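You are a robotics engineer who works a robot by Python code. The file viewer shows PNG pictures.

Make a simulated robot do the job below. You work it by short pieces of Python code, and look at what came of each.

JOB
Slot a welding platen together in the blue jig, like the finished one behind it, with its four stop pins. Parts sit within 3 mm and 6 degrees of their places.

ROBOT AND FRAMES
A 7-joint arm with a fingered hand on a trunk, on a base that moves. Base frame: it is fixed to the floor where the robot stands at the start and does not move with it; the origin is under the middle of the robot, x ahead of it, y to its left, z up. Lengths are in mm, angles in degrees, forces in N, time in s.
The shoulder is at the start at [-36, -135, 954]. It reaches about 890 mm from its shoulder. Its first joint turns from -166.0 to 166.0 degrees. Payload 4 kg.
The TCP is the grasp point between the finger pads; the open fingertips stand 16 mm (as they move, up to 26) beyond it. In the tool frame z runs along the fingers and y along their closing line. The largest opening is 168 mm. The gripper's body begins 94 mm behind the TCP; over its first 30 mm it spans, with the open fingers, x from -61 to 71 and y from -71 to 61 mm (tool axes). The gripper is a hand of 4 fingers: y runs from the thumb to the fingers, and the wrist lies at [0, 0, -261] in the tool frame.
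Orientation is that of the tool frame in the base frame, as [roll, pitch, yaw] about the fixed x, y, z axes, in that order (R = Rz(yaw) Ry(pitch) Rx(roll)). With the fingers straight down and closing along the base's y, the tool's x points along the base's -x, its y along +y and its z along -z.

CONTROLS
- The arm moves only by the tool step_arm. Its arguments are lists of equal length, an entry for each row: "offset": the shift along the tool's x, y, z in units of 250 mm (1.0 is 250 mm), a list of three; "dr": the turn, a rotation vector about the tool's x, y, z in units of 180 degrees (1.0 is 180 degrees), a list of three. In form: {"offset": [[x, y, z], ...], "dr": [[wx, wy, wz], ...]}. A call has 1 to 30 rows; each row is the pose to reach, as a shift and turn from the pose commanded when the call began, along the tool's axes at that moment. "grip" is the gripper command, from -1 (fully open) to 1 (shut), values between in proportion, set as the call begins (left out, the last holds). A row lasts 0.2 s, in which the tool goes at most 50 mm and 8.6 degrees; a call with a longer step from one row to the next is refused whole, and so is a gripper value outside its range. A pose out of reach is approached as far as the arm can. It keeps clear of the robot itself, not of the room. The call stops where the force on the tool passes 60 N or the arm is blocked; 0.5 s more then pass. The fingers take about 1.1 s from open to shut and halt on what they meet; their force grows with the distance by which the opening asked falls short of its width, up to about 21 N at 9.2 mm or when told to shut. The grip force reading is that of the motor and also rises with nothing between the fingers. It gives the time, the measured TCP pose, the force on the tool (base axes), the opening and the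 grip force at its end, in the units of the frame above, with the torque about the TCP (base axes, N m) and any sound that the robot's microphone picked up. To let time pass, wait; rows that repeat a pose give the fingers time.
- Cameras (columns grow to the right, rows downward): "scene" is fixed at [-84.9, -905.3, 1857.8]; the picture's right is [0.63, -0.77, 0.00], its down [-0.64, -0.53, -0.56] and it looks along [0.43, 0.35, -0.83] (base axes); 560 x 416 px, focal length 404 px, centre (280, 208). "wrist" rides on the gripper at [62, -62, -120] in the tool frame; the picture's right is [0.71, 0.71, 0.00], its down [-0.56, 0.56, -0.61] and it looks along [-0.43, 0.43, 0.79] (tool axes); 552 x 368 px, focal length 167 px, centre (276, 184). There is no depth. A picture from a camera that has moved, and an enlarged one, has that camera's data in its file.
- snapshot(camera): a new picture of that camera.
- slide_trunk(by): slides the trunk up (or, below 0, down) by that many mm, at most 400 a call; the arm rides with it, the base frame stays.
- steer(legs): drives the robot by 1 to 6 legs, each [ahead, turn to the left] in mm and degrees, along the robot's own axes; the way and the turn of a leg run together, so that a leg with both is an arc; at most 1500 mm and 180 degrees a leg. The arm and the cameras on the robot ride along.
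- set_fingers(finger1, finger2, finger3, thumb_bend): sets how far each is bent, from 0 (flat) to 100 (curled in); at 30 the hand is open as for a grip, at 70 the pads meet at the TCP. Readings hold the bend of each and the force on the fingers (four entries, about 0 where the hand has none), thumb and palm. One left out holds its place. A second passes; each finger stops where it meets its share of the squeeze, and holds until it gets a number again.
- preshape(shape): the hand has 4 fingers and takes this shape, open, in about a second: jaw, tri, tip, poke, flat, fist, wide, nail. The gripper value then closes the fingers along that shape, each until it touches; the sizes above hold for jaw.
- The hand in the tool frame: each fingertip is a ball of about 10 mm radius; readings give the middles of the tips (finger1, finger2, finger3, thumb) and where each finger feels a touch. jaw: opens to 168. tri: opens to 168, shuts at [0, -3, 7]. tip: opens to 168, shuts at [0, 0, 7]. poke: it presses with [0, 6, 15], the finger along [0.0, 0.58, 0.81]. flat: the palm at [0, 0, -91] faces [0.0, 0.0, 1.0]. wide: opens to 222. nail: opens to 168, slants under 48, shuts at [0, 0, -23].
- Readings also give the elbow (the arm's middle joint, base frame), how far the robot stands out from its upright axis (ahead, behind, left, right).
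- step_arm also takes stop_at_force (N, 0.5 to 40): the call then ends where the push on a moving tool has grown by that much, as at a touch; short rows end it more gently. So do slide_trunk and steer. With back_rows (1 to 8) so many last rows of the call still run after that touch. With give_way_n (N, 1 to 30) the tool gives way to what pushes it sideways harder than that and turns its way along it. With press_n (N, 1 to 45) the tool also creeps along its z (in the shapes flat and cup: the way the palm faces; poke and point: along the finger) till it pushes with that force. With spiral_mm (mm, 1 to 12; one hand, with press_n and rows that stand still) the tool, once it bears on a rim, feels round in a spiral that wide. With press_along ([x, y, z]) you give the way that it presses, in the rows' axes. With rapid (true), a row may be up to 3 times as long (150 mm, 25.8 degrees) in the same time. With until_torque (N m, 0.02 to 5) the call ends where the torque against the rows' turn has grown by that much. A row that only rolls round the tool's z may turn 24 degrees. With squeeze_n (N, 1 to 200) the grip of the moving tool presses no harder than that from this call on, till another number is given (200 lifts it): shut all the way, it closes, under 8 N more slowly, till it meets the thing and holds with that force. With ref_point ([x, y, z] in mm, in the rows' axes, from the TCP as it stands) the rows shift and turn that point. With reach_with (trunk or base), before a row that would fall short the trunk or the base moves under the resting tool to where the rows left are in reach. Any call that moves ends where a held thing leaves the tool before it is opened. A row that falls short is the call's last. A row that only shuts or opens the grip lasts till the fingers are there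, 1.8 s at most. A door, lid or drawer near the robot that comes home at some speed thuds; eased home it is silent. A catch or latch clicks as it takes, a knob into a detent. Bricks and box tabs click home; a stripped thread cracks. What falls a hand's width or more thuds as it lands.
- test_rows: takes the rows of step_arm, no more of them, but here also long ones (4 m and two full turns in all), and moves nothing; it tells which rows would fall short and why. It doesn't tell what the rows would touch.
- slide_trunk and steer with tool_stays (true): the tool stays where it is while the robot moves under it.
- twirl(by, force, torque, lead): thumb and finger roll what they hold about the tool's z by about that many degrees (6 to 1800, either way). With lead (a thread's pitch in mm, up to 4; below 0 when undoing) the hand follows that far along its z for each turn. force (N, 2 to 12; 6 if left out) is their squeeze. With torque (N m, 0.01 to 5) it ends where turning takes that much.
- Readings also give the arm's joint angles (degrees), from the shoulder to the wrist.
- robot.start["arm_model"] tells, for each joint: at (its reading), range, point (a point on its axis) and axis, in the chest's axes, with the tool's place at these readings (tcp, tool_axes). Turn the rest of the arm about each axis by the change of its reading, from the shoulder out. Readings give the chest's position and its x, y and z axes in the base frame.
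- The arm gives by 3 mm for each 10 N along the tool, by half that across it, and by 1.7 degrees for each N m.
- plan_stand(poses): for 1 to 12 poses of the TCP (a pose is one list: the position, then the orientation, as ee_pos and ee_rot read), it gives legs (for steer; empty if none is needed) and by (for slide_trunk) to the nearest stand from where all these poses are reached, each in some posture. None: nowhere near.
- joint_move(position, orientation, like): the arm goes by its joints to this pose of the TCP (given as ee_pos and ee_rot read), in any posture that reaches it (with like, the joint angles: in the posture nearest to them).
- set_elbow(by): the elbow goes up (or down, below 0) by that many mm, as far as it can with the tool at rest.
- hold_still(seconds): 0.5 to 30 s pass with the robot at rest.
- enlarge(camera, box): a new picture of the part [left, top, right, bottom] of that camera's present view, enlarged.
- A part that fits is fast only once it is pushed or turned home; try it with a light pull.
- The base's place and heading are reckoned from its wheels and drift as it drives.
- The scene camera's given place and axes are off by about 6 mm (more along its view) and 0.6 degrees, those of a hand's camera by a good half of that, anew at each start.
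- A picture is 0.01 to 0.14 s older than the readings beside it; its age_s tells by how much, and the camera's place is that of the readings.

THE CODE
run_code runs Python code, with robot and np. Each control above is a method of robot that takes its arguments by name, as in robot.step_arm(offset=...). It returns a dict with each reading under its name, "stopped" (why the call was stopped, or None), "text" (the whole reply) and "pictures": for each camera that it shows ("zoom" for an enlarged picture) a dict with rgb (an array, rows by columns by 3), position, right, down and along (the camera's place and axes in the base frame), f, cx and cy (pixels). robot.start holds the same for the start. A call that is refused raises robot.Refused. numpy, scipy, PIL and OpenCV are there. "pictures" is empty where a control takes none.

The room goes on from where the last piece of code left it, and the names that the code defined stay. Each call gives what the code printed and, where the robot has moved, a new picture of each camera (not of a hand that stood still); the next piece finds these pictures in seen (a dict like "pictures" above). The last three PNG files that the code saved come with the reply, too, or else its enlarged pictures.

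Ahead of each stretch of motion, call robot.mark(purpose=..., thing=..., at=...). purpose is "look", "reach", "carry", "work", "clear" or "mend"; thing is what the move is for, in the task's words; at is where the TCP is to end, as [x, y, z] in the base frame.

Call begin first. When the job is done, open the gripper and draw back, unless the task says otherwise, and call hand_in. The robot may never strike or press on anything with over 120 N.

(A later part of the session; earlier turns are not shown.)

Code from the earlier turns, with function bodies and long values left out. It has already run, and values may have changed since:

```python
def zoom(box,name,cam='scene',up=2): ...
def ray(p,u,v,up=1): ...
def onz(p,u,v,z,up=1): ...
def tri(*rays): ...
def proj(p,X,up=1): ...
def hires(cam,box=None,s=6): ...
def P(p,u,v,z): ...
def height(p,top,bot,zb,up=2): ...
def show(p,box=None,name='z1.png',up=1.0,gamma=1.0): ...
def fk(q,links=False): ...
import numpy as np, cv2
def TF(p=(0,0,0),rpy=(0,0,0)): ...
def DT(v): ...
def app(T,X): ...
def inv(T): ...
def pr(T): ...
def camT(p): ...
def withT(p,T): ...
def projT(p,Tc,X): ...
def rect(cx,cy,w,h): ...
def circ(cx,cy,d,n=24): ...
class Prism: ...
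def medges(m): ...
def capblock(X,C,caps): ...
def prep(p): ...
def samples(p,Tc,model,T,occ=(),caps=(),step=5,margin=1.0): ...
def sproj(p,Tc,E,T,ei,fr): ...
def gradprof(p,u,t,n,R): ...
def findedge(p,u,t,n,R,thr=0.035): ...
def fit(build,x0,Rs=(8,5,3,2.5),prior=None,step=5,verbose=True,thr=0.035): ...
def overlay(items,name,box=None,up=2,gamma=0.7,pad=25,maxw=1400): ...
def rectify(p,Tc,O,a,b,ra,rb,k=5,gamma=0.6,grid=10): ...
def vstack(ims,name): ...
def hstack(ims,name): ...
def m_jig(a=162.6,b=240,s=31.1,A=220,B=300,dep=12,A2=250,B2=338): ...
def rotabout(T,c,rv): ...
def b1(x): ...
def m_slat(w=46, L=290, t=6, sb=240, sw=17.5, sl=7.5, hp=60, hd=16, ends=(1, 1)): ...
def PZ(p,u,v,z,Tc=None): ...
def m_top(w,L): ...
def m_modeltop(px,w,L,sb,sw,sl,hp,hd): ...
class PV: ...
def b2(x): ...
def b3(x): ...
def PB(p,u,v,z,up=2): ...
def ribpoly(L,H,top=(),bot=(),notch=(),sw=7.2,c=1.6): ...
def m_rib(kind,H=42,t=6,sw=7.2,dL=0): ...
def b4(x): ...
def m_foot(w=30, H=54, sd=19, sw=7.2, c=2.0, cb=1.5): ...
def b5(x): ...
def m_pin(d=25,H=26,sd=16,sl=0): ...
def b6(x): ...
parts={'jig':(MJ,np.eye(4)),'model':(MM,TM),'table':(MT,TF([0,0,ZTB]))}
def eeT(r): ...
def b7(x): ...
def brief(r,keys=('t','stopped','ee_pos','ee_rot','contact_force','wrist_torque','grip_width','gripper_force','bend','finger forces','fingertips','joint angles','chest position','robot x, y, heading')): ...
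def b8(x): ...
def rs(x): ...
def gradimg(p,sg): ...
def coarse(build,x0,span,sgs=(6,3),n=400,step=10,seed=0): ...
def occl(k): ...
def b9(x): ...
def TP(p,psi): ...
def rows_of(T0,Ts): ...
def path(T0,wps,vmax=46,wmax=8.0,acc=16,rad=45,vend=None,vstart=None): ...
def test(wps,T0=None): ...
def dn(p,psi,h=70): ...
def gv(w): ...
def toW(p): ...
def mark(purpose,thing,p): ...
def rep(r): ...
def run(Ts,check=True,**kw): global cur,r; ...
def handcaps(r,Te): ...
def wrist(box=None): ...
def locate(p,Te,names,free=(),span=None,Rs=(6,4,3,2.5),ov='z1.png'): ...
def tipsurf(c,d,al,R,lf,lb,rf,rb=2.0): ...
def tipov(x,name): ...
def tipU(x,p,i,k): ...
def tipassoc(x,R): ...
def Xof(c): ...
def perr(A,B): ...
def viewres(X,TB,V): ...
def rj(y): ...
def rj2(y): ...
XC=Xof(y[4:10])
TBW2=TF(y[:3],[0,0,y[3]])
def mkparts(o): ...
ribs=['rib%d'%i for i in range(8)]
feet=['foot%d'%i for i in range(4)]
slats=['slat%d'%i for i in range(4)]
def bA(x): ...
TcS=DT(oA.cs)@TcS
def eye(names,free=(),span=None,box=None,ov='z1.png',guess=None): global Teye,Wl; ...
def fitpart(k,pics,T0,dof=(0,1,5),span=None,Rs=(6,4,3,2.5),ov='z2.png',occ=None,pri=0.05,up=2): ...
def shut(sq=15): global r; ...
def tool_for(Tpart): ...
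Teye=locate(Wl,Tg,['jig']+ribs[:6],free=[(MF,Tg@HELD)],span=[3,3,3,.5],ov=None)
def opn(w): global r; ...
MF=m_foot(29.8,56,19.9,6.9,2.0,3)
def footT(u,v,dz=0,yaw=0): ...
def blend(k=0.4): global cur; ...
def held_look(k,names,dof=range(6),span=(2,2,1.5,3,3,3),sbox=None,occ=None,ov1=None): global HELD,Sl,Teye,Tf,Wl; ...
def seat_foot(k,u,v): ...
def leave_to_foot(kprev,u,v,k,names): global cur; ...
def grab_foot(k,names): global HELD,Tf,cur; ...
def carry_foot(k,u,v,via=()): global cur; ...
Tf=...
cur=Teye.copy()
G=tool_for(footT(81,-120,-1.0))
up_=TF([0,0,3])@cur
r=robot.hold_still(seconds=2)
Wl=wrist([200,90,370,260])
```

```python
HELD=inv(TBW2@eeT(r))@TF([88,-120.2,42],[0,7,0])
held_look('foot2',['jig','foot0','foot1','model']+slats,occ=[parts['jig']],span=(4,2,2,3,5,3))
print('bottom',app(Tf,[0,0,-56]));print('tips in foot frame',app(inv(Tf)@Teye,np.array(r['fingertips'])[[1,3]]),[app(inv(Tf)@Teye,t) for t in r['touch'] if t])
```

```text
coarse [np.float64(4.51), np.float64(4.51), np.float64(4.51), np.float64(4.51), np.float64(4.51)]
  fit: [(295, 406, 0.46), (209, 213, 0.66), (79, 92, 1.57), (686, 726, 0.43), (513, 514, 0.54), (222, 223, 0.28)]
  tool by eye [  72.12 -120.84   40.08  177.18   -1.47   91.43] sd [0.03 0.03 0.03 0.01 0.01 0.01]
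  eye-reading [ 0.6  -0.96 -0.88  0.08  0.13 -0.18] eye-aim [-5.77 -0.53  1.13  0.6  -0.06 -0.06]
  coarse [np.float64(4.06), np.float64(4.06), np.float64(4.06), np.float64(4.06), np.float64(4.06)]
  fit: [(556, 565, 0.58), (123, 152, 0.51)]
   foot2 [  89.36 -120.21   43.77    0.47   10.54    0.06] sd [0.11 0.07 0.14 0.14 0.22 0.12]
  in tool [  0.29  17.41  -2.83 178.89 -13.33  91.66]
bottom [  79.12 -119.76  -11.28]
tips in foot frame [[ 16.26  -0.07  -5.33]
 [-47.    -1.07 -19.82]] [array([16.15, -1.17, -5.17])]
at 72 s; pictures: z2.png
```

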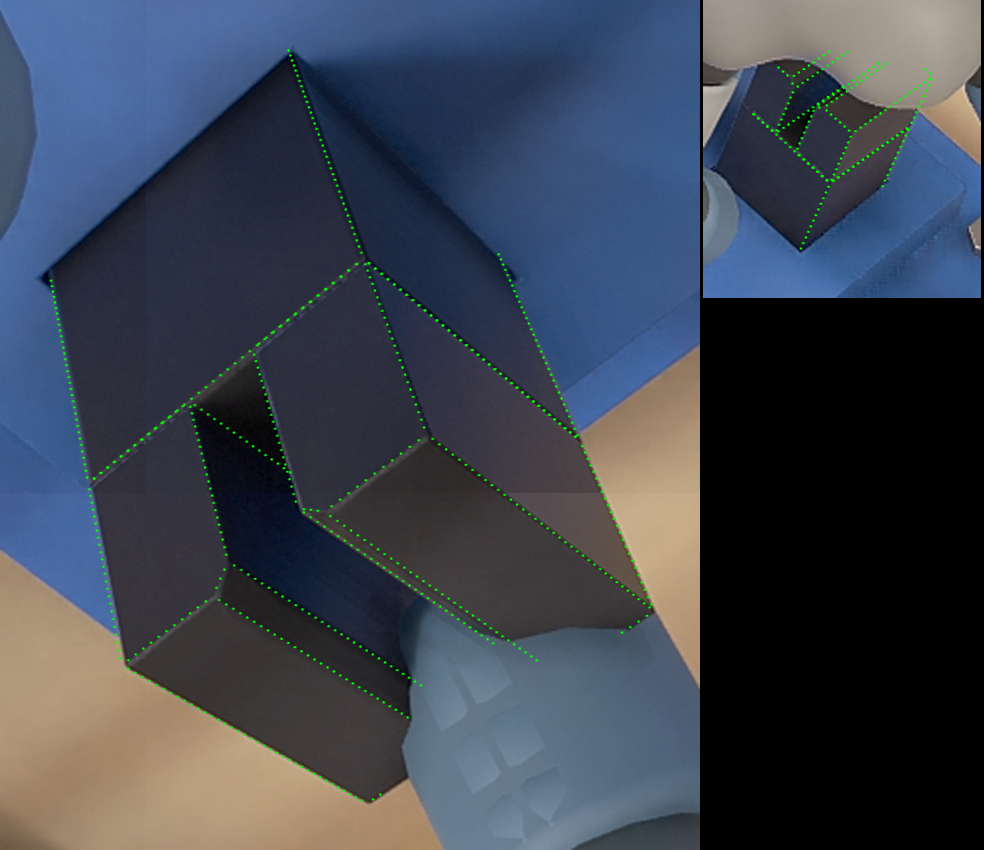

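```python
mark('mend','foot',cur)
r=robot.set_fingers(finger1=56,finger2=65.5,finger3=56);rep(r);print(r['touch'])
HELD=inv(TBW2@eeT(r))@footT(81.5,-120.2)
held_look('foot2',['jig','foot0','foot1','model']+slats,occ=[parts['jig']],span=(3,2,2,3,4,3))
print('bottom',app(Tf,[0,0,-56]));print('tips in foot frame',app(inv(Tf)@Teye,np.array(r['fingertips'])),[app(inv(Tf)@Teye,t) for t in r['touch'] if t])
```

```text
t 73.5 stop: None | tcpB [  76.42 -119.41   38.66  176.9    -1.5    91.91] | F [-2.6 -0.6 -3.2] Tq [0.03, 0.12, 0.01] | w 98.0 gf 58.8 [0.0, 117.8, 0.1, 0.0, 0.0, 0.0]
   tips [[107.8, 0.9, -0.7], [0.5, 25.1, 4.1], [-107.9, 0.2, 0.1], [0.3, -32.9, 5.6]] bend [19.0, 63.0, 18.0, 58.0] q [-33.5, 89.1, 31.8, 93.3, -5.9, 54.3, -53.4] chest z 1047.6
[None, [-1.2, 25.9, 4.0], None, None]
  coarse [np.float64(4.42), np.float64(4.42), np.float64(4.42), np.float64(4.42), np.float64(4.42)]
  fit: [(286, 385, 0.4), (144, 150, 0.32), (152, 229, 0.53), (542, 589, 0.44), (568, 575, 0.52), (199, 200, 0.38)]
  tool by eye [  76.56 -120.24   38.49  176.8    -1.35   91.72] sd [0.03 0.03 0.02 0.01 0.01 0.01]
  eye-reading [ 0.14 -0.82 -0.17 -0.1   0.15 -0.19] eye-aim [-1.34  0.08 -0.47  0.23  0.06  0.23]
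  coarse [np.float64(3.79), np.float64(3.79), np.float64(3.79), np.float64(3.78), np.float64(3.78)]
  fit: [(546, 559, 0.55), (128, 150, 0.5)]
   foot2 [  87.89 -119.64   43.39    0.4     8.77   -0.01] sd [0.09 0.07 0.14 0.14 0.21 0.12]
  in tool [  0.37  11.6   -4.25 178.93 -11.92  91.96]
bottom [  79.35 -119.25  -11.96]
tips in foot frame [[ -13.32  107.11   -4.45]
 [  14.92    0.69   -5.37]
 [  -6.63 -108.46   -7.88]
 [ -41.47   -1.23  -18.86]] [array([15.74, -0.98, -5.13])]
at 73 s; pictures: scene, wrist, z2.png
```

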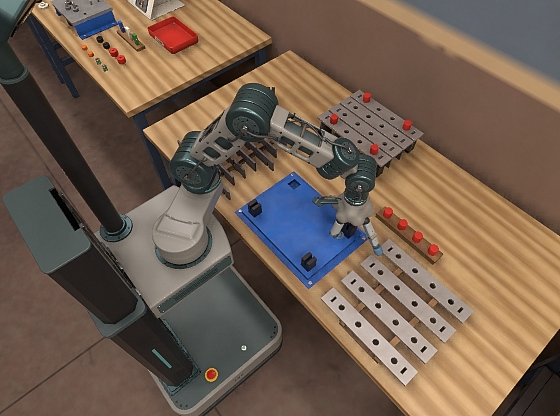

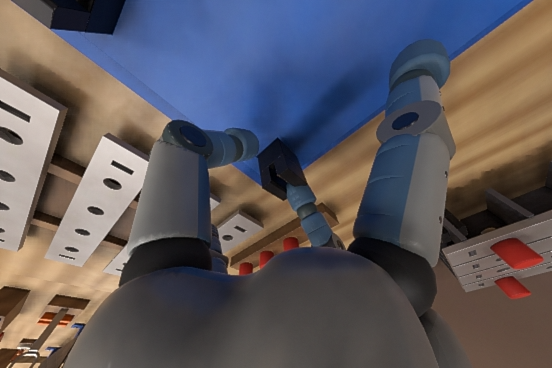

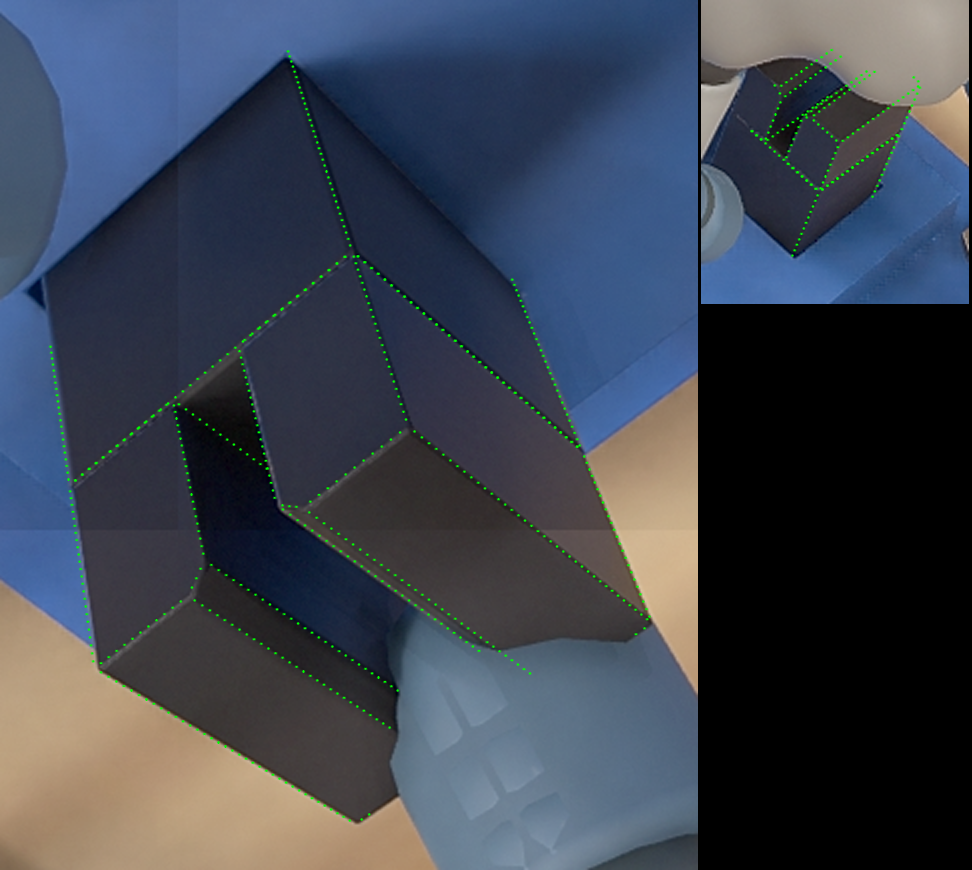

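```python
piv=app(Teye,r['fingertips'][1]);C0=cur.copy();print(piv)
def tw(a,du,dz): return TF([du,0,dz])@rotabout(C0,piv,[0,0,a])
mark('mend','foot',tw(-18,3,-1))
run([tw(-18*k,3*k,-1*min(1,2*k)) for k in(.15,.35,.55,.75,.9,1)],until_torque=1.5);print(r['touch'])
HELD=inv(TBW2@eeT(r))@Tf
held_look('foot2',['jig','foot0','foot1','model']+slats,occ=[parts['jig']],span=(4,2,2,3,6,4))
print('bottom',app(Tf,[0,0,-56]));print('tips in foot frame',app(inv(Tf)@Teye,np.array(r['fingertips'])[[1,3]]),[app(inv(Tf)@Teye,t) for t in r['touch'] or [] if t])
```

```text
[ 101.82 -118.91   35.8 ]
t 75.2 stop: None | tcpB [  80.95 -112.91   37.96  176.7    -1.4    73.81] | F [ 0.6  0.4 -0.1] Tq [0.02, -0.02, -0.02] | w 70.6 gf 0.1 [0.0, 0.0, 0.1, 0.0, 0.0, 0.0]
   tips [[78.8, -0.3, 12.5], [0.5, 25.1, 4.1], [-78.4, 0.2, 13.0], [0.1, -33.5, 6.2]] bend [37.0, 62.0, 36.0, 58.0] q [-34.4, 88.6, 30.9, 95.1, -5.0, 52.1, -34.8] chest z 1050.0
Traceback (most recent call last):
  File "code60", line 5, in <module>
    run([tw(-18*k,3*k,-1*min(1,2*k)) for k in(.15,.35,.55,.75,.9,1)],until_torque=1.5);print(r['touch'])
                                                                                             ~^^^^^^^^^
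KeyError: 'touch'
at 75 s; pictures: scene, wrist
```

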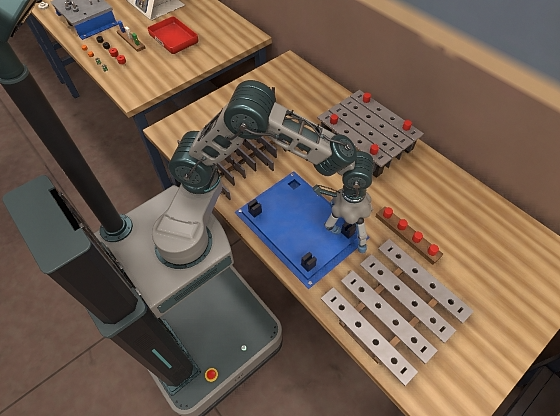

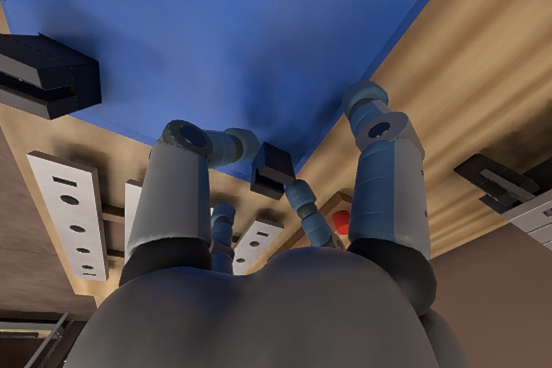

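```python
HELD=inv(TBW2@eeT(r))@footT(81,-120)
held_look('foot2',['jig','foot0','foot1','model']+slats,occ=[parts['jig']],span=(3,2,2,3,4,3))
print('bottom',app(Tf,[0,0,-56]));print('tips in foot frame',app(inv(Tf)@Teye,np.array(r['fingertips'])))
```

```text
coarse [np.float64(4.75), np.float64(4.75), np.float64(4.75), np.float64(4.75), np.float64(4.75)]
  fit: [(276, 368, 1.44), (466, 490, 0.86), (110, 110, 0.29), (522, 531, 0.28), (22, 22, 0.63), (225, 229, 0.2)]
  tool by eye [  81.46 -113.39   36.58  176.67   -1.23   73.67] sd [0.03 0.03 0.03 0.01 0.01 0.01]
  eye-reading [ 0.52 -0.47 -1.38 -0.03  0.17 -0.14] eye-aim [-0.17 -0.54 -1.38  0.1   0.18  0.18]
  coarse [np.float64(4.49), np.float64(4.49), np.float64(4.49), np.float64(4.49), np.float64(4.49)]
  fit: [(564, 565, 0.45), (144, 171, 0.54)]
   foot2 [  81.2  -119.69   41.89    0.12    0.06    0.22] sd [0.06 0.07 0.11 0.16 0.16 0.11]
  in tool [ -6.01   1.83  -5.35 179.89  -3.6   73.42]
bottom [  81.14 -119.58  -14.11]
tips in foot frame [[ 23.24  81.92 -16.27]
 [ 24.71  -0.39  -7.92]
 [-21.02 -68.88 -19.84]
 [-31.33  15.96 -13.51]]
at 75 s; pictures: z2.png
```

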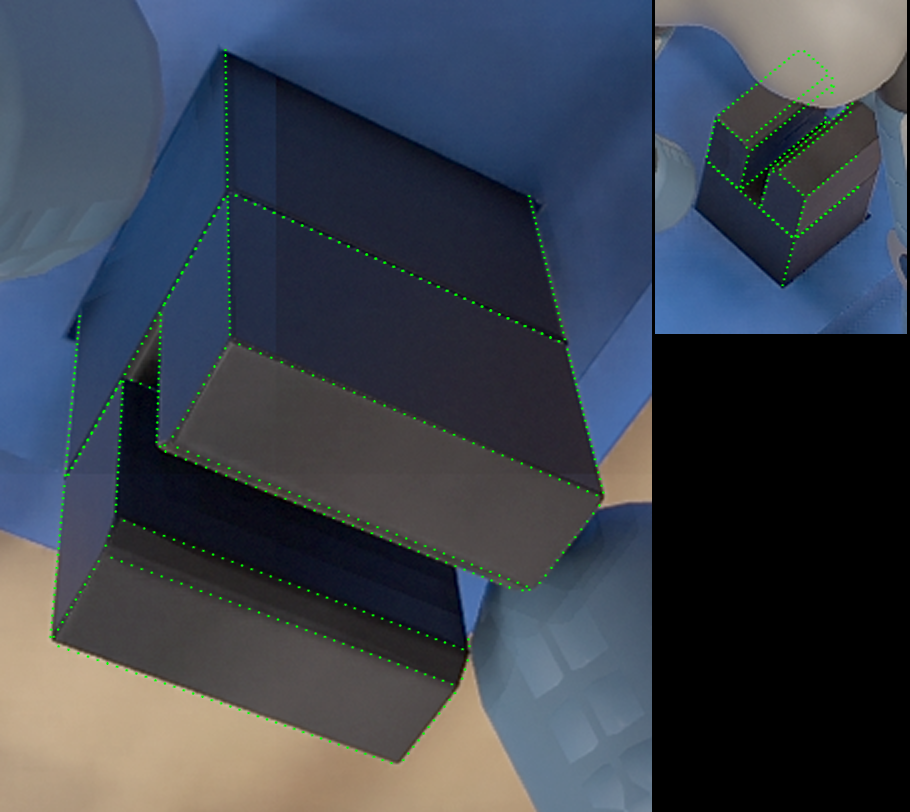

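```python
parts['foot2']=(MF,TF([81.2,-119.7,42],[0,0,0.2]));blend(0.4);p0=cur[:3,3]
f=pr(parts['foot3'][1]);H=TP([f[0],f[1],68],f[5])
mark('reach','foot',H)
run(path(cur,[TF([2,-1,55])@cur,TP([f[0]-8,f[1]-20,86],f[5]),H],vmax=46,acc=12,rad=[22,30]),grip=gv(50),squeeze_n=18)
eye(['foot3','model']+ribs[4:],span=[4,4,4,.7])
```

```text
t 79.3 stop: None | tcpB [286.86 486.15  69.96 180.    -0.2   43.31] | F [-0.1 -0.  -0.6] Tq [-0.03, 0.0, 0.0] | w 50.4 gf 0.1 [0.0, 0.1, 0.1, 0.0, 0.1, 0.0]
   tips [[123.7, 0.1, -12.1], [0.0, 33.6, 6.3], [-124.1, 0.1, -12.3], [0.6, -35.1, 5.7]] bend [5.0, 58.0, 5.0, 58.0] q [-41.5, 13.8, 63.4, 30.4, -1.0, 86.0, 74.8] chest z 1049.6
  coarse [np.float64(4.85), np.float64(4.85), np.float64(4.85), np.float64(4.85), np.float64(4.85)]
  fit: [(504, 506, 0.37), (405, 405, 0.33), (64, 64, 0.45), (287, 300, 0.27)]
  tool by eye [ 287.39  485.51   70.61 -179.99   -0.1    43.05] sd [0.05 0.08 0.15 0.02 0.04 0.04]
  eye-reading [ 0.53 -0.63  0.66  0.01  0.1  -0.26] eye-aim [-2.47 -0.5   2.61  0.01 -0.1  -0.28]
at 79 s; pictures: scene, wrist, z1.png
```

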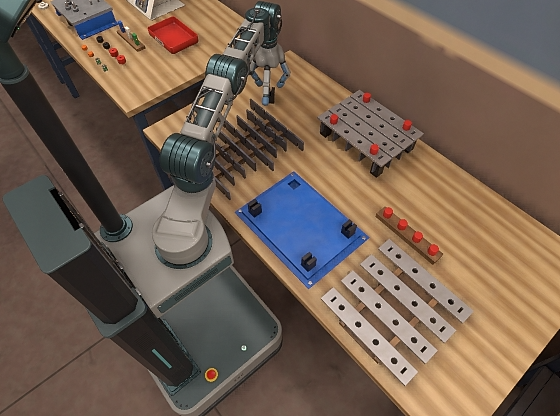

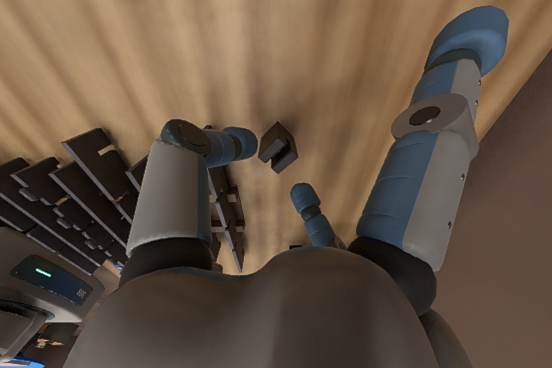

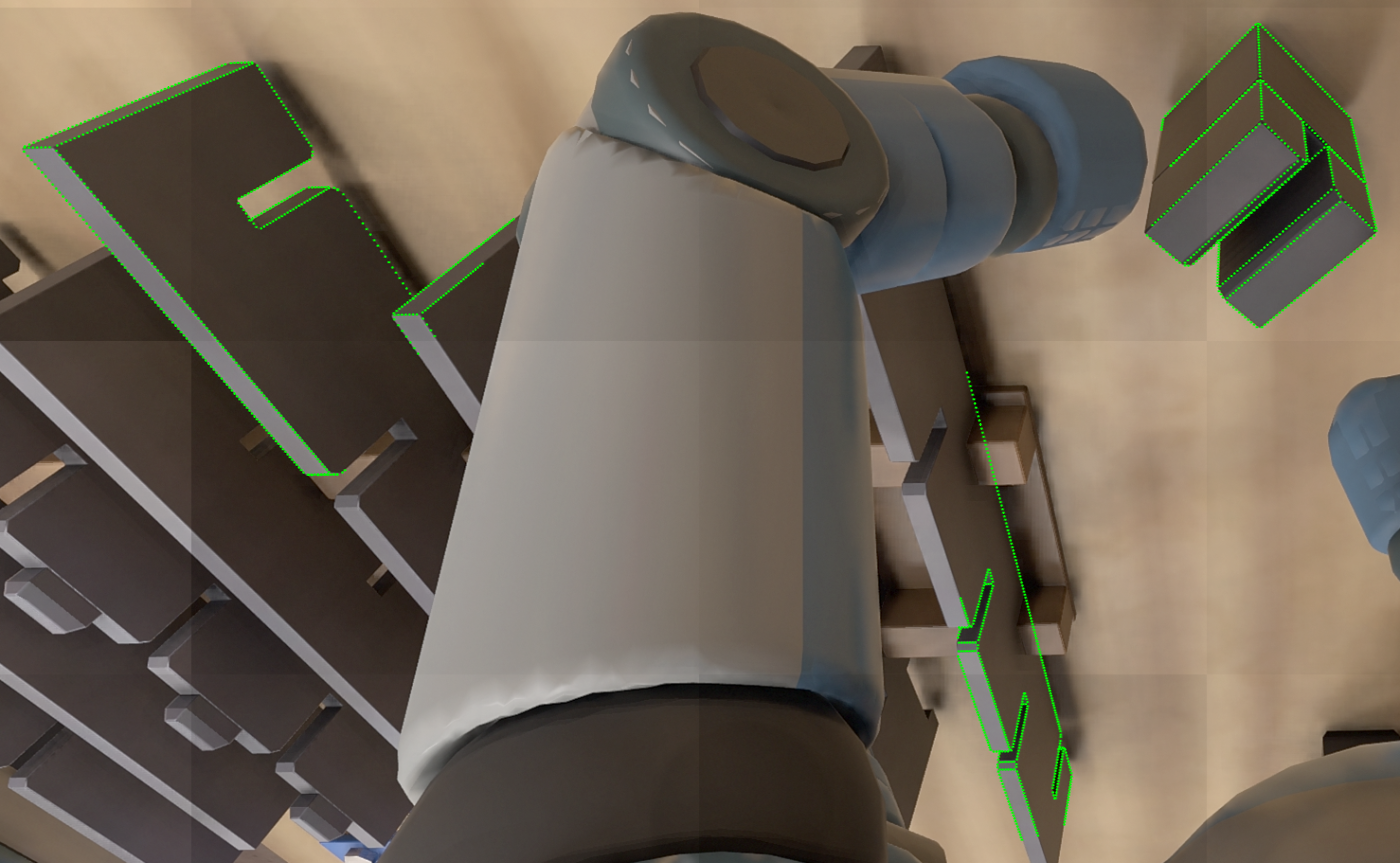

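```python
k='foot3'
Tf=fitpart(k,[(Wl,Teye@XC,handcaps(r,Teye))],parts[k][1],span=[2,2,2],ov=None);parts[k]=(MF,Tf);f=pr(Tf)
blend(0.7);G=TP([f[0],f[1],35.0],f[5]);mark('reach','foot',G)
run(path(cur,[G],vmax=18,acc=7))
eye(['foot3']+ribs[4:],span=[3,3,3,.5],ov=None)
Tf=fitpart(k,[(Wl,Teye@XC,handcaps(r,Teye))],parts[k][1],span=[2,2,2],Rs=(5,3,2.5),ov='z1.png')
HELD=inv(Teye)@Tf;mv=np.linalg.norm(Tf[:3,3]-f[:3]);print('foot in tool',pr(HELD),'moved',mv)
assert mv<0.5 and np.abs(HELD[:2,3]).max()<3
r=robot.set_fingers(finger2=72,thumb_bend=72);rep(r);print(r.get('touch'))
```

```text
coarse [np.float64(5.28), np.float64(5.28), np.float64(5.28), np.float64(5.28), np.float64(5.28)]
  fit: [(596, 604, 0.37)]
   foot3 [289.89 486.02  38.5    0.     0.    43.7 ] sd [0.03 0.02 0.14]
t 80.5 stop: None | tcpB [ 290.54  487.72   35.46 -179.9    -0.1    43.81] | F [-0.5  0.2 -0.7] Tq [-0.02, -0.02, 0.01] | w 50.4 gf 0.0 [0.0, 0.0, 0.0, 0.0, 0.1, 0.0]
   tips [[123.7, 0.1, -12.1], [0.0, 33.6, 6.3], [-124.1, 0.1, -12.3], [0.6, -35.1, 5.7]] bend [5.0, 58.0, 5.0, 58.0] q [-42.4, 15.0, 65.6, 33.5, -0.7, 80.8, 73.5] chest z 1049.6
  coarse [np.float64(4.99), np.float64(4.99), np.float64(4.99), np.float64(4.99), np.float64(4.99)]
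  fit: [(580, 582, 0.45), (574, 575, 0.39), (138, 138, 0.5), (97, 107, 0.22)]
  tool by eye [ 290.43  486.49   35.36 -179.97   -0.18   43.66] sd [0.05 0.06 0.12 0.02 0.04 0.03]
  eye-reading [-0.11 -1.23 -0.09 -0.07 -0.08 -0.16] eye-aim [ 0.54  0.47  0.36  0.03 -0.18 -0.04]
  coarse [np.float64(5.35), np.float64(5.35), np.float64(5.35), np.float64(5.35), np.float64(5.35)]
  fit: [(630, 632, 0.44)]
   foot3 [289.9  486.02  38.5    0.     0.    43.73] sd [0.03 0.02 0.12]
foot in tool [ -0.7   -0.03  -3.14 179.97  -0.18  -0.07] moved 0.00862725502215124
t 81.7 stop: None | tcpB [290.17 487.55  35.66 180.    -0.3   43.81] | F [-0.1  0.3  2.4] Tq [-0.01, -0.01, -0.01] | w 111.2 gf 5.8 [0.0, 4.9, 0.0, 0.0, 6.3, 0.0]
   tips [[123.7, 0.1, -12.1], [0.1, 29.8, 10.9], [-124.1, 0.1, -12.3], [-0.1, -15.4, 7.3]] bend [5.0, 59.0, 5.0, 69.0] q [-42.5, 15.1, 65.4, 33.5, -0.7, 80.8, 73.5] chest z 1049.7
[None, [1.1, 22.7, 9.7], None, [0.1, -6.8, 9.2]]
at 82 s; pictures: scene, wrist, z1.png
```

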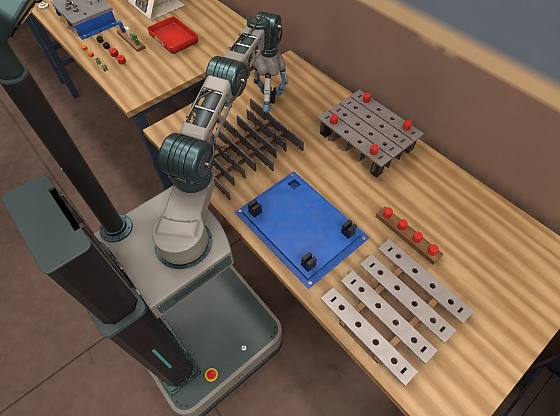

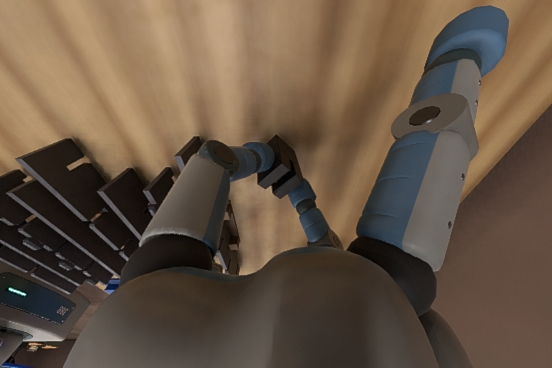

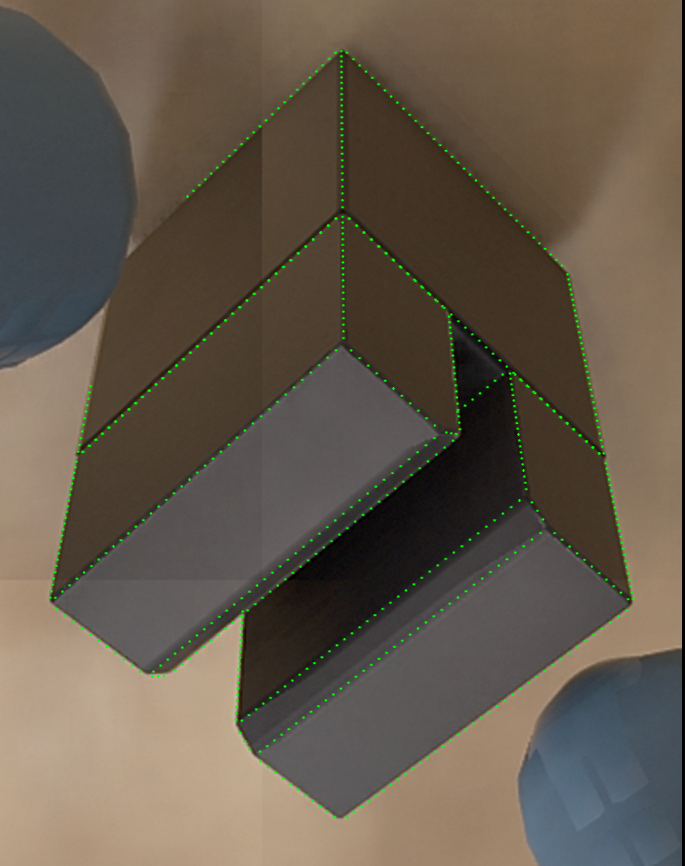

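```python
HELD=TF([0,7.5,0])@HELD
held_look('foot3',ribs[4:],occ=[],span=(2,2,2,5,5,3))
print(robot.snapshot(camera='wrist').keys())
```

```text
coarse [np.float64(4.81), np.float64(4.81), np.float64(4.81), np.float64(4.81), np.float64(4.81)]
  fit: [(604, 605, 0.36), (192, 192, 0.31), (120, 120, 0.22), (135, 141, 0.63)]
  tool by eye [ 289.97  486.72   35.97 -179.94   -0.19   43.64] sd [0.12 0.06 0.16 0.02 0.04 0.03]
  eye-reading [-0.2  -0.83  0.31  0.06  0.11 -0.17] eye-aim [ 0.08  0.7   0.97  0.06 -0.19 -0.06]
  coarse [np.float64(4.83), np.float64(4.83), np.float64(4.83), np.float64(4.83), np.float64(4.83)]
  fit: [(540, 551, 0.41), (86, 88, 0.4)]
   foot3 [294.55 481.04  38.95   6.45   0.02  43.41] sd [0.08 0.09 0.15 0.12 0.12 0.12]
  in tool [  -0.59    7.27   -3.   -173.62   -0.21    0.23]
dict_keys(['stopped', 'text', 'taken', 'pictures'])
at 82 s; pictures: z2.png
```

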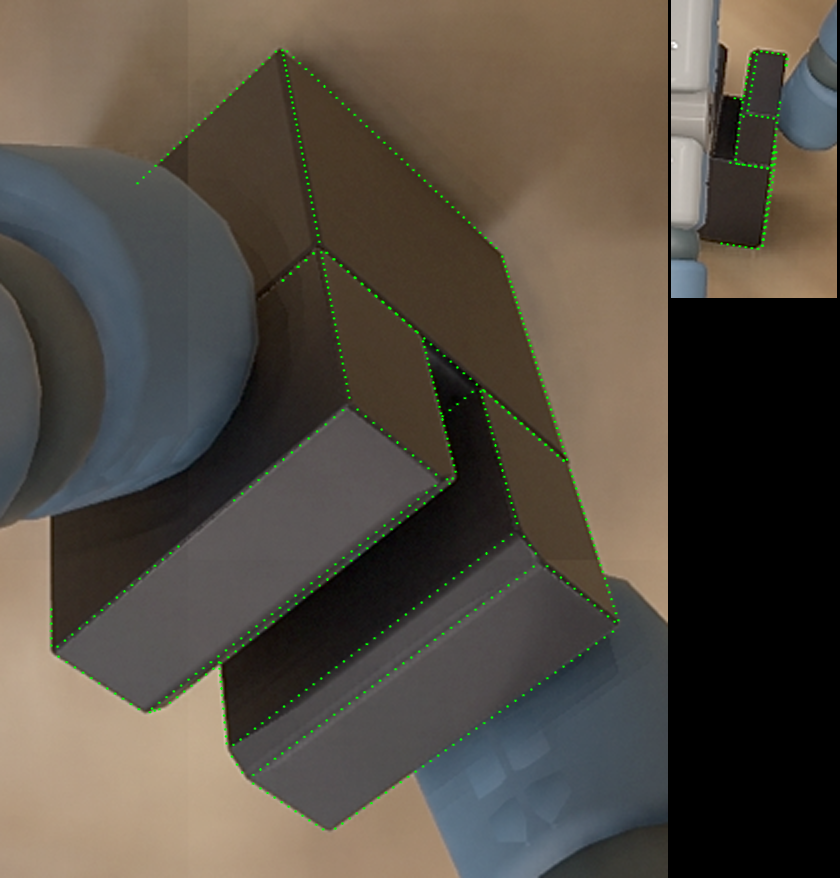

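```python
mark('mend','foot',cur)
r=robot.step_arm(offset=[[0,0,0]],dr=[[0,0,0]],grip=gv(22),squeeze_n=16);rep(r);print(r.get('touch'))
HELD=inv(TBW2@eeT(r))@TF([289.9,486,38.5],[0,0,43.7])
held_look('foot3',ribs[4:],occ=[],span=(3,3,2,5,5,3))
```

```text
t 83.0 stop: None | tcpB [ 291.03  486.69   35.16 -179.9    -0.2    43.81] | F [ 0.4  0.7 -0.3] Tq [0.03, 0.01, -0.03] | w 23.6 gf 10.6 [0.0, 1.5, 0.0, 0.1, 1.7, 0.1]
   tips [[123.7, 0.1, -12.1], [-0.5, 22.9, 7.5], [-124.1, 0.1, -12.3], [-0.4, -23.4, 7.1]] bend [5.0, 63.0, 5.0, 64.0] q [-42.5, 15.1, 65.5, 33.6, -0.7, 80.7, 73.5] chest z 1049.6
[None, [0.1, 15.2, 8.1], None, [0.1, -14.5, 7.1]]
  coarse [np.float64(4.51), np.float64(4.51), np.float64(4.51), np.float64(4.51), np.float64(4.51)]
  fit: [(599, 599, 0.36), (181, 182, 0.32), (44, 44, 0.66), (60, 108, 0.16)]
  tool by eye [ 290.58  485.89   34.72 -179.92   -0.15   43.59] sd [0.1  0.1  0.2  0.03 0.04 0.05]
  eye-reading [-0.46 -0.79 -0.43 -0.02  0.05 -0.23] eye-aim [ 0.69 -0.13 -0.28  0.08 -0.15 -0.11]
  coarse [np.float64(5.14), np.float64(5.14), np.float64(5.14), np.float64(5.14), np.float64(5.14)]
  fit: [(531, 536, 0.39), (59, 59, 0.36)]
   foot3 [290.03 485.71  37.84   0.08  -0.01  43.68] sd [0.08 0.08 0.16 0.1  0.1  0.12]
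  in tool [ -0.52  -0.25  -3.12 180.    -0.14  -0.09]
at 83 s; pictures: scene, wrist, z2.png
```

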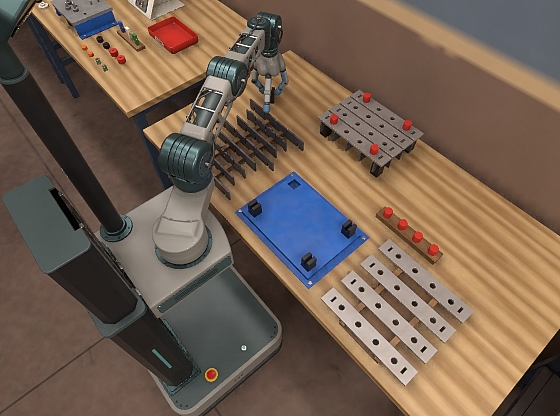

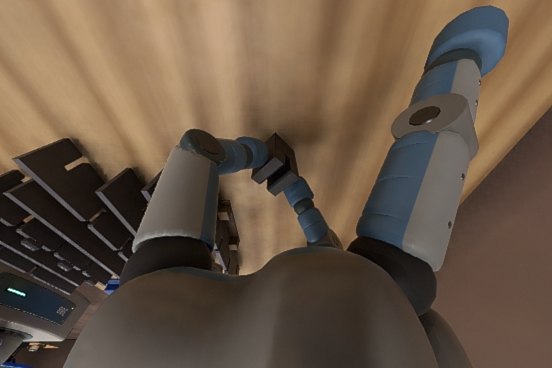

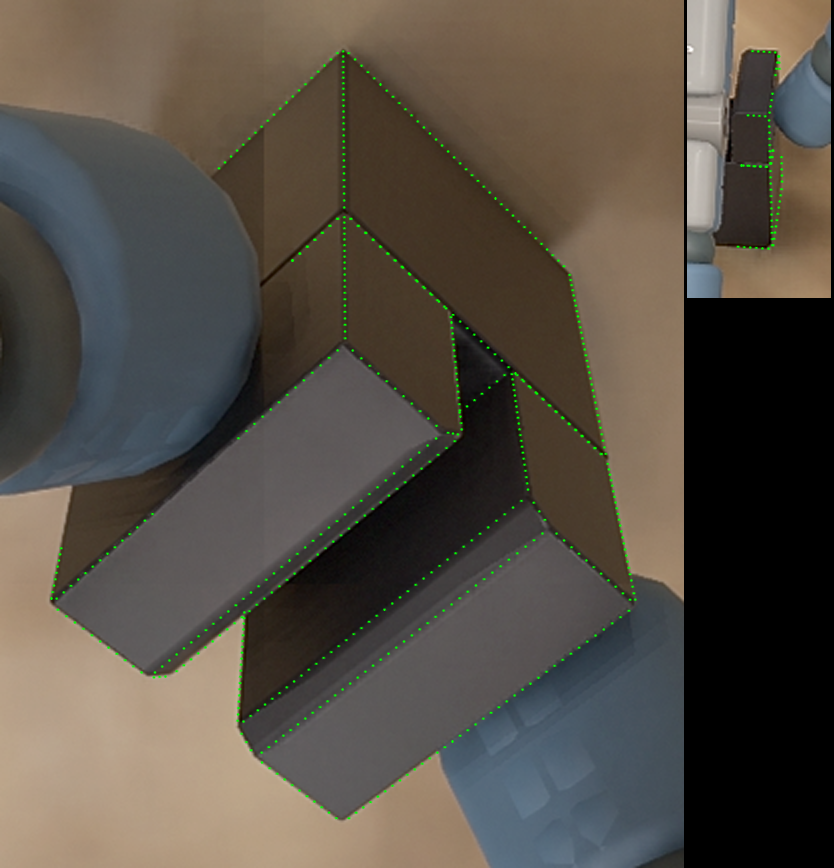

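```python
r=robot.step_arm(offset=[[0,0,0]],dr=[[0,0,0]],grip=gv(16),squeeze_n=16);rep(r);print(r.get('touch'))
```

```text
t 84.4 stop: None | tcpB [ 290.62  486.72   35.26 -179.8     0.2    43.71] | F [ 0.1 -0.2 -0.8] Tq [-0.05, 0.11, -0.01] | w 26.5 gf 16.0 [0.0, 14.0, 0.9, 0.1, 13.9, 0.0]
   tips [[99.9, -0.1, 3.8], [0.6, 20.6, 7.1], [-110.7, -0.3, -2.0], [0.1, -22.2, 4.3]] bend [25.0, 65.0, 15.0, 63.0] q [-41.9, 14.2, 66.0, 32.6, -0.1, 81.6, 73.1] chest z 1049.6
[None, [0.6, 14.1, 6.9], [-111.1, 0.1, 6.7], [0.4, -15.4, 4.6]]
at 84 s; pictures: scene, wrist
```

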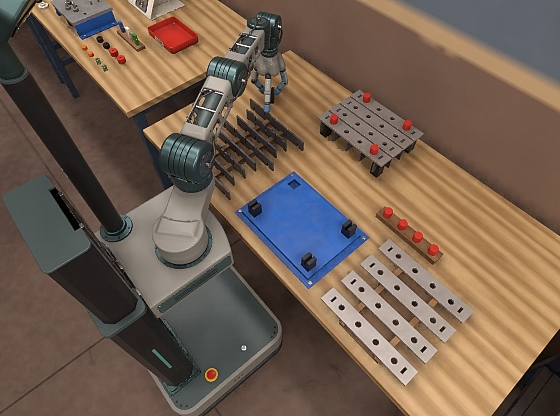

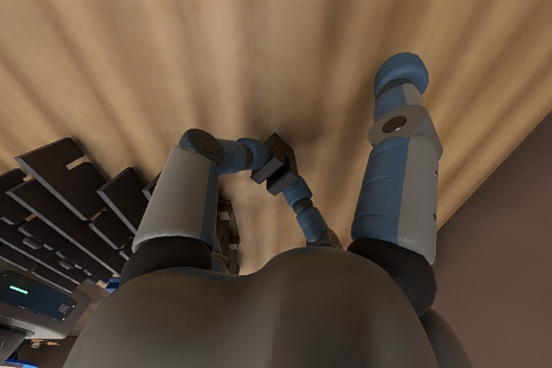

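```python
blend(0.3);p0=cur[:3,3];H=TP([81,120,60],0);mark('carry','foot',H)
run(path(cur,[TP([p0[0]-4,p0[1]-2,118],43.7),TP([87,131,116],0),H],vmax=44,acc=12,rad=[30,45]))
held_look('foot3',['jig','foot0','foot1','foot2']+ribs+slats)
print('bottom',app(Tf,[0,0,-56]))
```

```text
t 87.9 stop: None | tcpB [ 84.95 119.8   61.06 180.     0.3    0.61] | F [ 0.2  0.1 -3.2] Tq [-0.01, -0.02, -0.01] | w 26.5 gf 16.0 [0.0, 13.5, 0.1, 0.0, 13.6, 0.1]
   tips [[97.3, -0.4, 4.8], [0.6, 20.6, 7.1], [-109.7, 0.1, -1.9], [0.1, -22.2, 4.3]] bend [27.0, 65.0, 17.0, 63.0] q [-39.0, 61.2, 5.5, 126.9, 0.1, 47.8, 66.5] chest z 1050.0
  coarse [np.float64(4.9), np.float64(4.9), np.float64(4.9), np.float64(4.9), np.float64(4.9)]
  fit: [(430, 431, 0.35), (506, 514, 0.34), (238, 250, 0.32), (406, 545, 0.48), (334, 357, 0.53), (338, 339, 0.32), (4, 4, 1.55)]
  tool by eye [  83.96  119.83   60.42 -179.9     0.31    0.46] sd [0.03 0.04 0.08 0.01 0.02 0.02]
  eye-reading [-0.99  0.03 -0.64  0.1   0.01 -0.15] eye-aim [ 2.96 -0.17  0.42  0.1   0.31  0.46]
  coarse [np.float64(4.64), np.float64(4.64), np.float64(4.64), np.float64(4.64), np.float64(4.63)]
  fit: [(525, 526, 0.34), (171, 177, 0.44)]
   foot3 [ 83.93 120.59  64.51   0.76   0.25   0.34] sd [0.06 0.06 0.11 0.11 0.09 0.11]
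  in tool [  -0.04   -0.77   -4.09 -179.34    0.06    0.12]
bottom [ 83.69 121.33   8.52]
at 88 s; pictures: scene, wrist, z2.png
```

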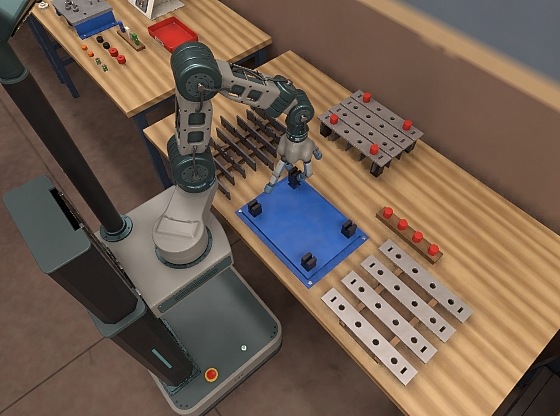

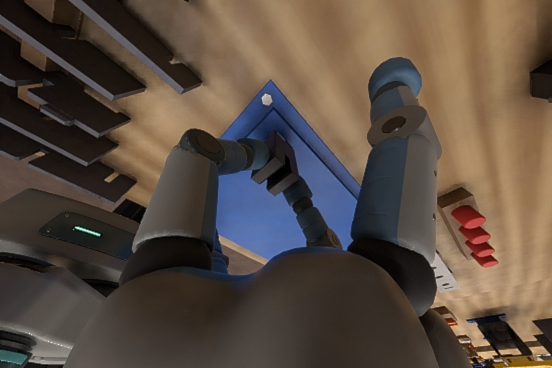

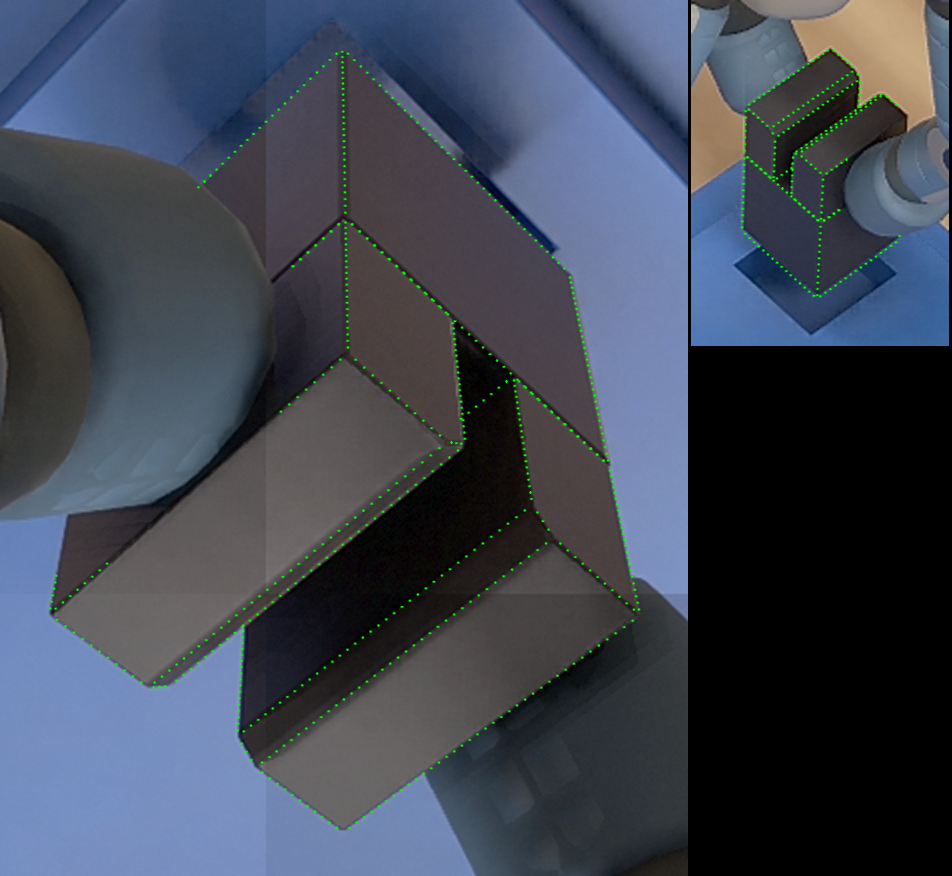

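```python
def seat_foot(k,u,v,kb=0.5):
    blend(kb);z0=Tf[2,3]-42.1
    G=tool_for(footT(u,v,-1.5));mark('carry','foot',G)
    run([tool_for(footT(u,v,dz)) for dz in(min(z0,18.5),15.5,12,8,4,1,-1.5)],stop_at_force=12)
    print('   foot top by reading',app(TBW2@eeT(r)@HELD,[0,0,0]))
seat_foot('foot3',81,120,0.8)
held_look('foot3',['jig','foot0','foot1','foot2']+ribs+slats,occ=[parts['jig']])
```

```text
t 89.5 stop: None | tcpB [ 82.2  118.7   38.06 179.3    0.1    0.21] | F [ 0.6  0.2 -0.6] Tq [-0.01, 0.01, 0.01] | w 26.7 gf 16.4 [0.0, 14.2, 0.0, 0.0, 14.8, 0.0]
   tips [[97.3, -0.4, 4.8], [0.6, 20.6, 7.1], [-109.7, 0.1, -1.9], [0.1, -22.2, 4.3]] bend [27.0, 65.0, 17.0, 63.0] q [-39.4, 61.2, 8.2, 129.1, 1.0, 42.6, 66.7] chest z 1050.0
   foot top by reading [ 82.16 119.52  42.14]
  coarse [np.float64(5.05), np.float64(5.05), np.float64(5.05), np.float64(5.05), np.float64(5.05)]
  fit: [(321, 330, 0.42), (458, 458, 0.31), (198, 211, 0.32), (285, 386, 0.48), (309, 322, 0.57), (338, 339, 0.5)]
  tool by eye [ 80.88 118.84  37.92 179.28   0.19  -0.08] sd [0.02 0.03 0.08 0.01 0.03 0.02]
  eye-reading [-1.32  0.14 -0.13 -0.02  0.09 -0.29] eye-aim [-0.16 -0.34  1.41 -0.06  0.12 -0.2 ]
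  coarse [np.float64(4.69), np.float64(4.69), np.float64(4.69), np.float64(4.69), np.float64(4.69)]
  fit: [(462, 462, 0.33), (138, 144, 0.44)]
   foot3 [ 80.94 119.66  42.14   0.09   0.41  -0.21] sd [0.06 0.07 0.12 0.2  0.16 0.12]
  in tool [   0.05   -0.77   -4.23 -179.19   -0.22    0.12]
at 90 s; pictures: scene, wrist, z2.png
```

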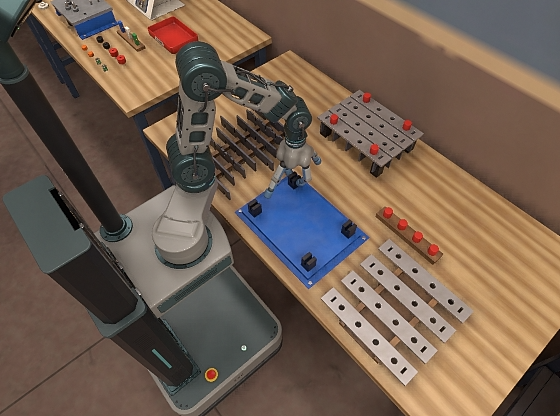

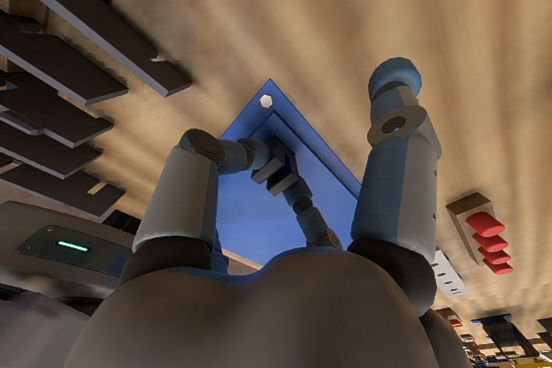

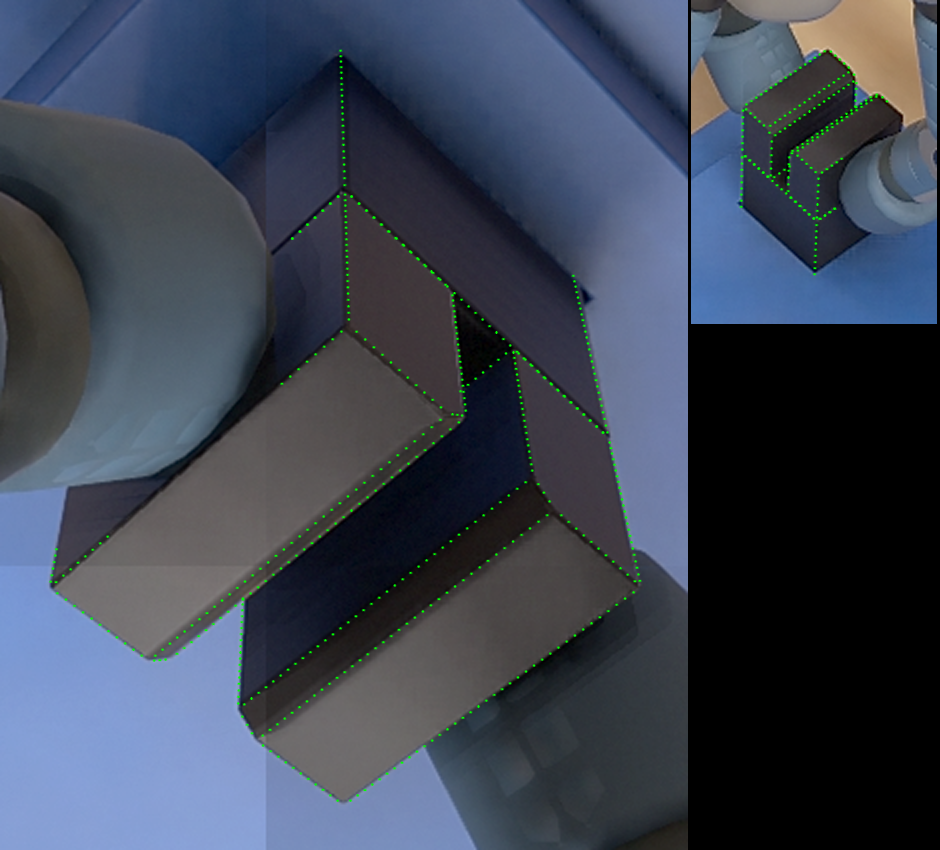

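```python
parts['foot3']=(MF,TF([80.95,119.7,42.1],[0,0,-0.2]));blend(0.3);p0=cur[:3,3]
mark('clear','foot',[p0[0],p0[1],85]);opn(48)
run(path(cur,[TP([p0[0],p0[1]+2,88],3)],vmax=30,acc=14))
r=robot.preshape(shape='jaw');rep(r)
u=parts['rib2'][1][0,3];H=TP([u,360,62],135);mark('reach','end rib',H)
run(path(cur,[TP([u+8,340,84],127),H],vmax=40,acc=12,rad=25),grip=gv(30))
eye(['jig']+feet+ribs,span=[4,4,4,.7])
Sl=hires('scene',[225,165,375,295])
for k in feet:
    parts[k]=(MF,fitpart(k,[(Sl,TcS,[])],parts[k][1],dof=(0,1,5),occ=[parts['jig']],ov=None))
overlay([(Sl,TcS,*parts[k],[parts['jig']],[]) for k in feet],'z2.png')
```

```text
t 91.5 stop: None | tcpB [ 80.17 119.26  35.26 179.3    0.1    0.21] | F [-0.2 -0.   0.2] Tq [0.0, -0.01, 0.0] | w 47.6 gf 0.0 [0.1, 0.1, 0.1, 0.1, 0.0, 0.1]
   tips [[124.1, 0.6, -12.8], [-0.4, 34.0, 7.0], [-123.5, -0.1, -12.8], [-1.0, -32.8, 7.5]] bend [4.0, 58.0, 5.0, 59.0] q [-39.4, 61.3, 8.3, 129.5, 0.9, 42.0, 66.6] chest z 1050.0
t 92.7 stop: None | tcpB [ 80.08 120.87  87.16 179.8   -0.2    2.91] | F [0.8 1.4 0.1] Tq [-0.02, 0.0, -0.02] | w 47.6 gf 0.0 [0.1, 0.0, 0.0, 0.0, 0.0, 0.0]
   tips [[124.1, 0.6, -12.8], [-0.4, 34.0, 7.0], [-123.5, -0.1, -12.8], [-1.0, -32.8, 7.5]] bend [4.0, 58.0, 5.0, 59.0] q [-38.8, 60.8, 0.7, 126.2, 0.2, 52.9, 64.3] chest z 1050.0
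t 93.6 stop: None | tcpB [ 80.12 120.67  86.66 179.8   -0.1    2.81] | F [-0.5  0.3  0.1] Tq [0.01, 0.01, 0.0] | w 167.1 gf 0.0 [0.0, 0.0, 0.0, 0.1, 0.0, 0.0]
   tips [[94.3, 0.2, 5.8], [0.0, 91.4, 6.2], [-94.9, -0.4, 5.6], [-0.2, -91.8, 7.6]] bend [29.0, 31.0, 29.0, 30.0] q [-38.8, 60.7, 0.8, 126.1, 0.2, 52.9, 64.3] chest z 1050.0
t 98.0 stop: None | tcpB [-17.98 360.88  60.66 179.8    0.1  135.11] | F [-0.5  0.3 -0.3] Tq [0.03, -0.01, 0.0] | w 29.9 gf 0.2 [0.0, 0.0, 0.0, 0.1, 0.1, 0.0]
   tips [[24.2, -0.2, 7.2], [0.4, 24.1, 6.8], [-25.0, -0.1, 7.1], [-0.2, -24.0, 6.5]] bend [63.0, 63.0, 63.0, 63.0] q [-59.4, 36.8, -8.0, 142.0, -0.1, 45.8, -23.2] chest z 1050.0
  coarse [np.float64(5.42), np.float64(5.42), np.float64(5.42), np.float64(5.42), np.float64(5.42)]
  fit: [(561, 569, 0.37), (99, 99, 0.17), (349, 350, 0.82), (1256, 1300, 0.59), (648, 688, 0.49), (153, 213, 0.49), (102, 102, 0.42), (157, 157, 0.52), (155, 155, 0.35), (177, 245, 0.81), (20, 23, 0.48)]
  tool by eye [ -16.78  360.77   60.32 -179.97    0.07  134.91] sd [0.02 0.02 0.03 0.   0.01 0.01]
  eye-reading [ 1.2  -0.1  -0.34  0.23 -0.03 -0.2 ] eye-aim [ 0.72  0.77 -1.68  0.03  0.07 -0.09]
  fit: [(181, 201, 0.35)]
   foot0 [-80.91 119.66  42.1    0.     0.     0.09] sd [0.17 0.15 0.71]
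  fit: [(222, 223, 0.28)]
   foot1 [ -80.22 -120.16   42.1     0.      0.      0.3 ] sd [0.16 0.09 0.52]
  fit: [(208, 208, 0.28)]
   foot2 [  81.1  -119.46   42.      0.      0.      0.36] sd [0.2  0.11 0.54]
  fit: [(178, 187, 0.31)]
   foot3 [ 81.01 119.86  42.1    0.     0.     0.36] sd [0.2  0.16 0.73]
at 98 s; pictures: scene, wrist, z1.png, z2.png
```

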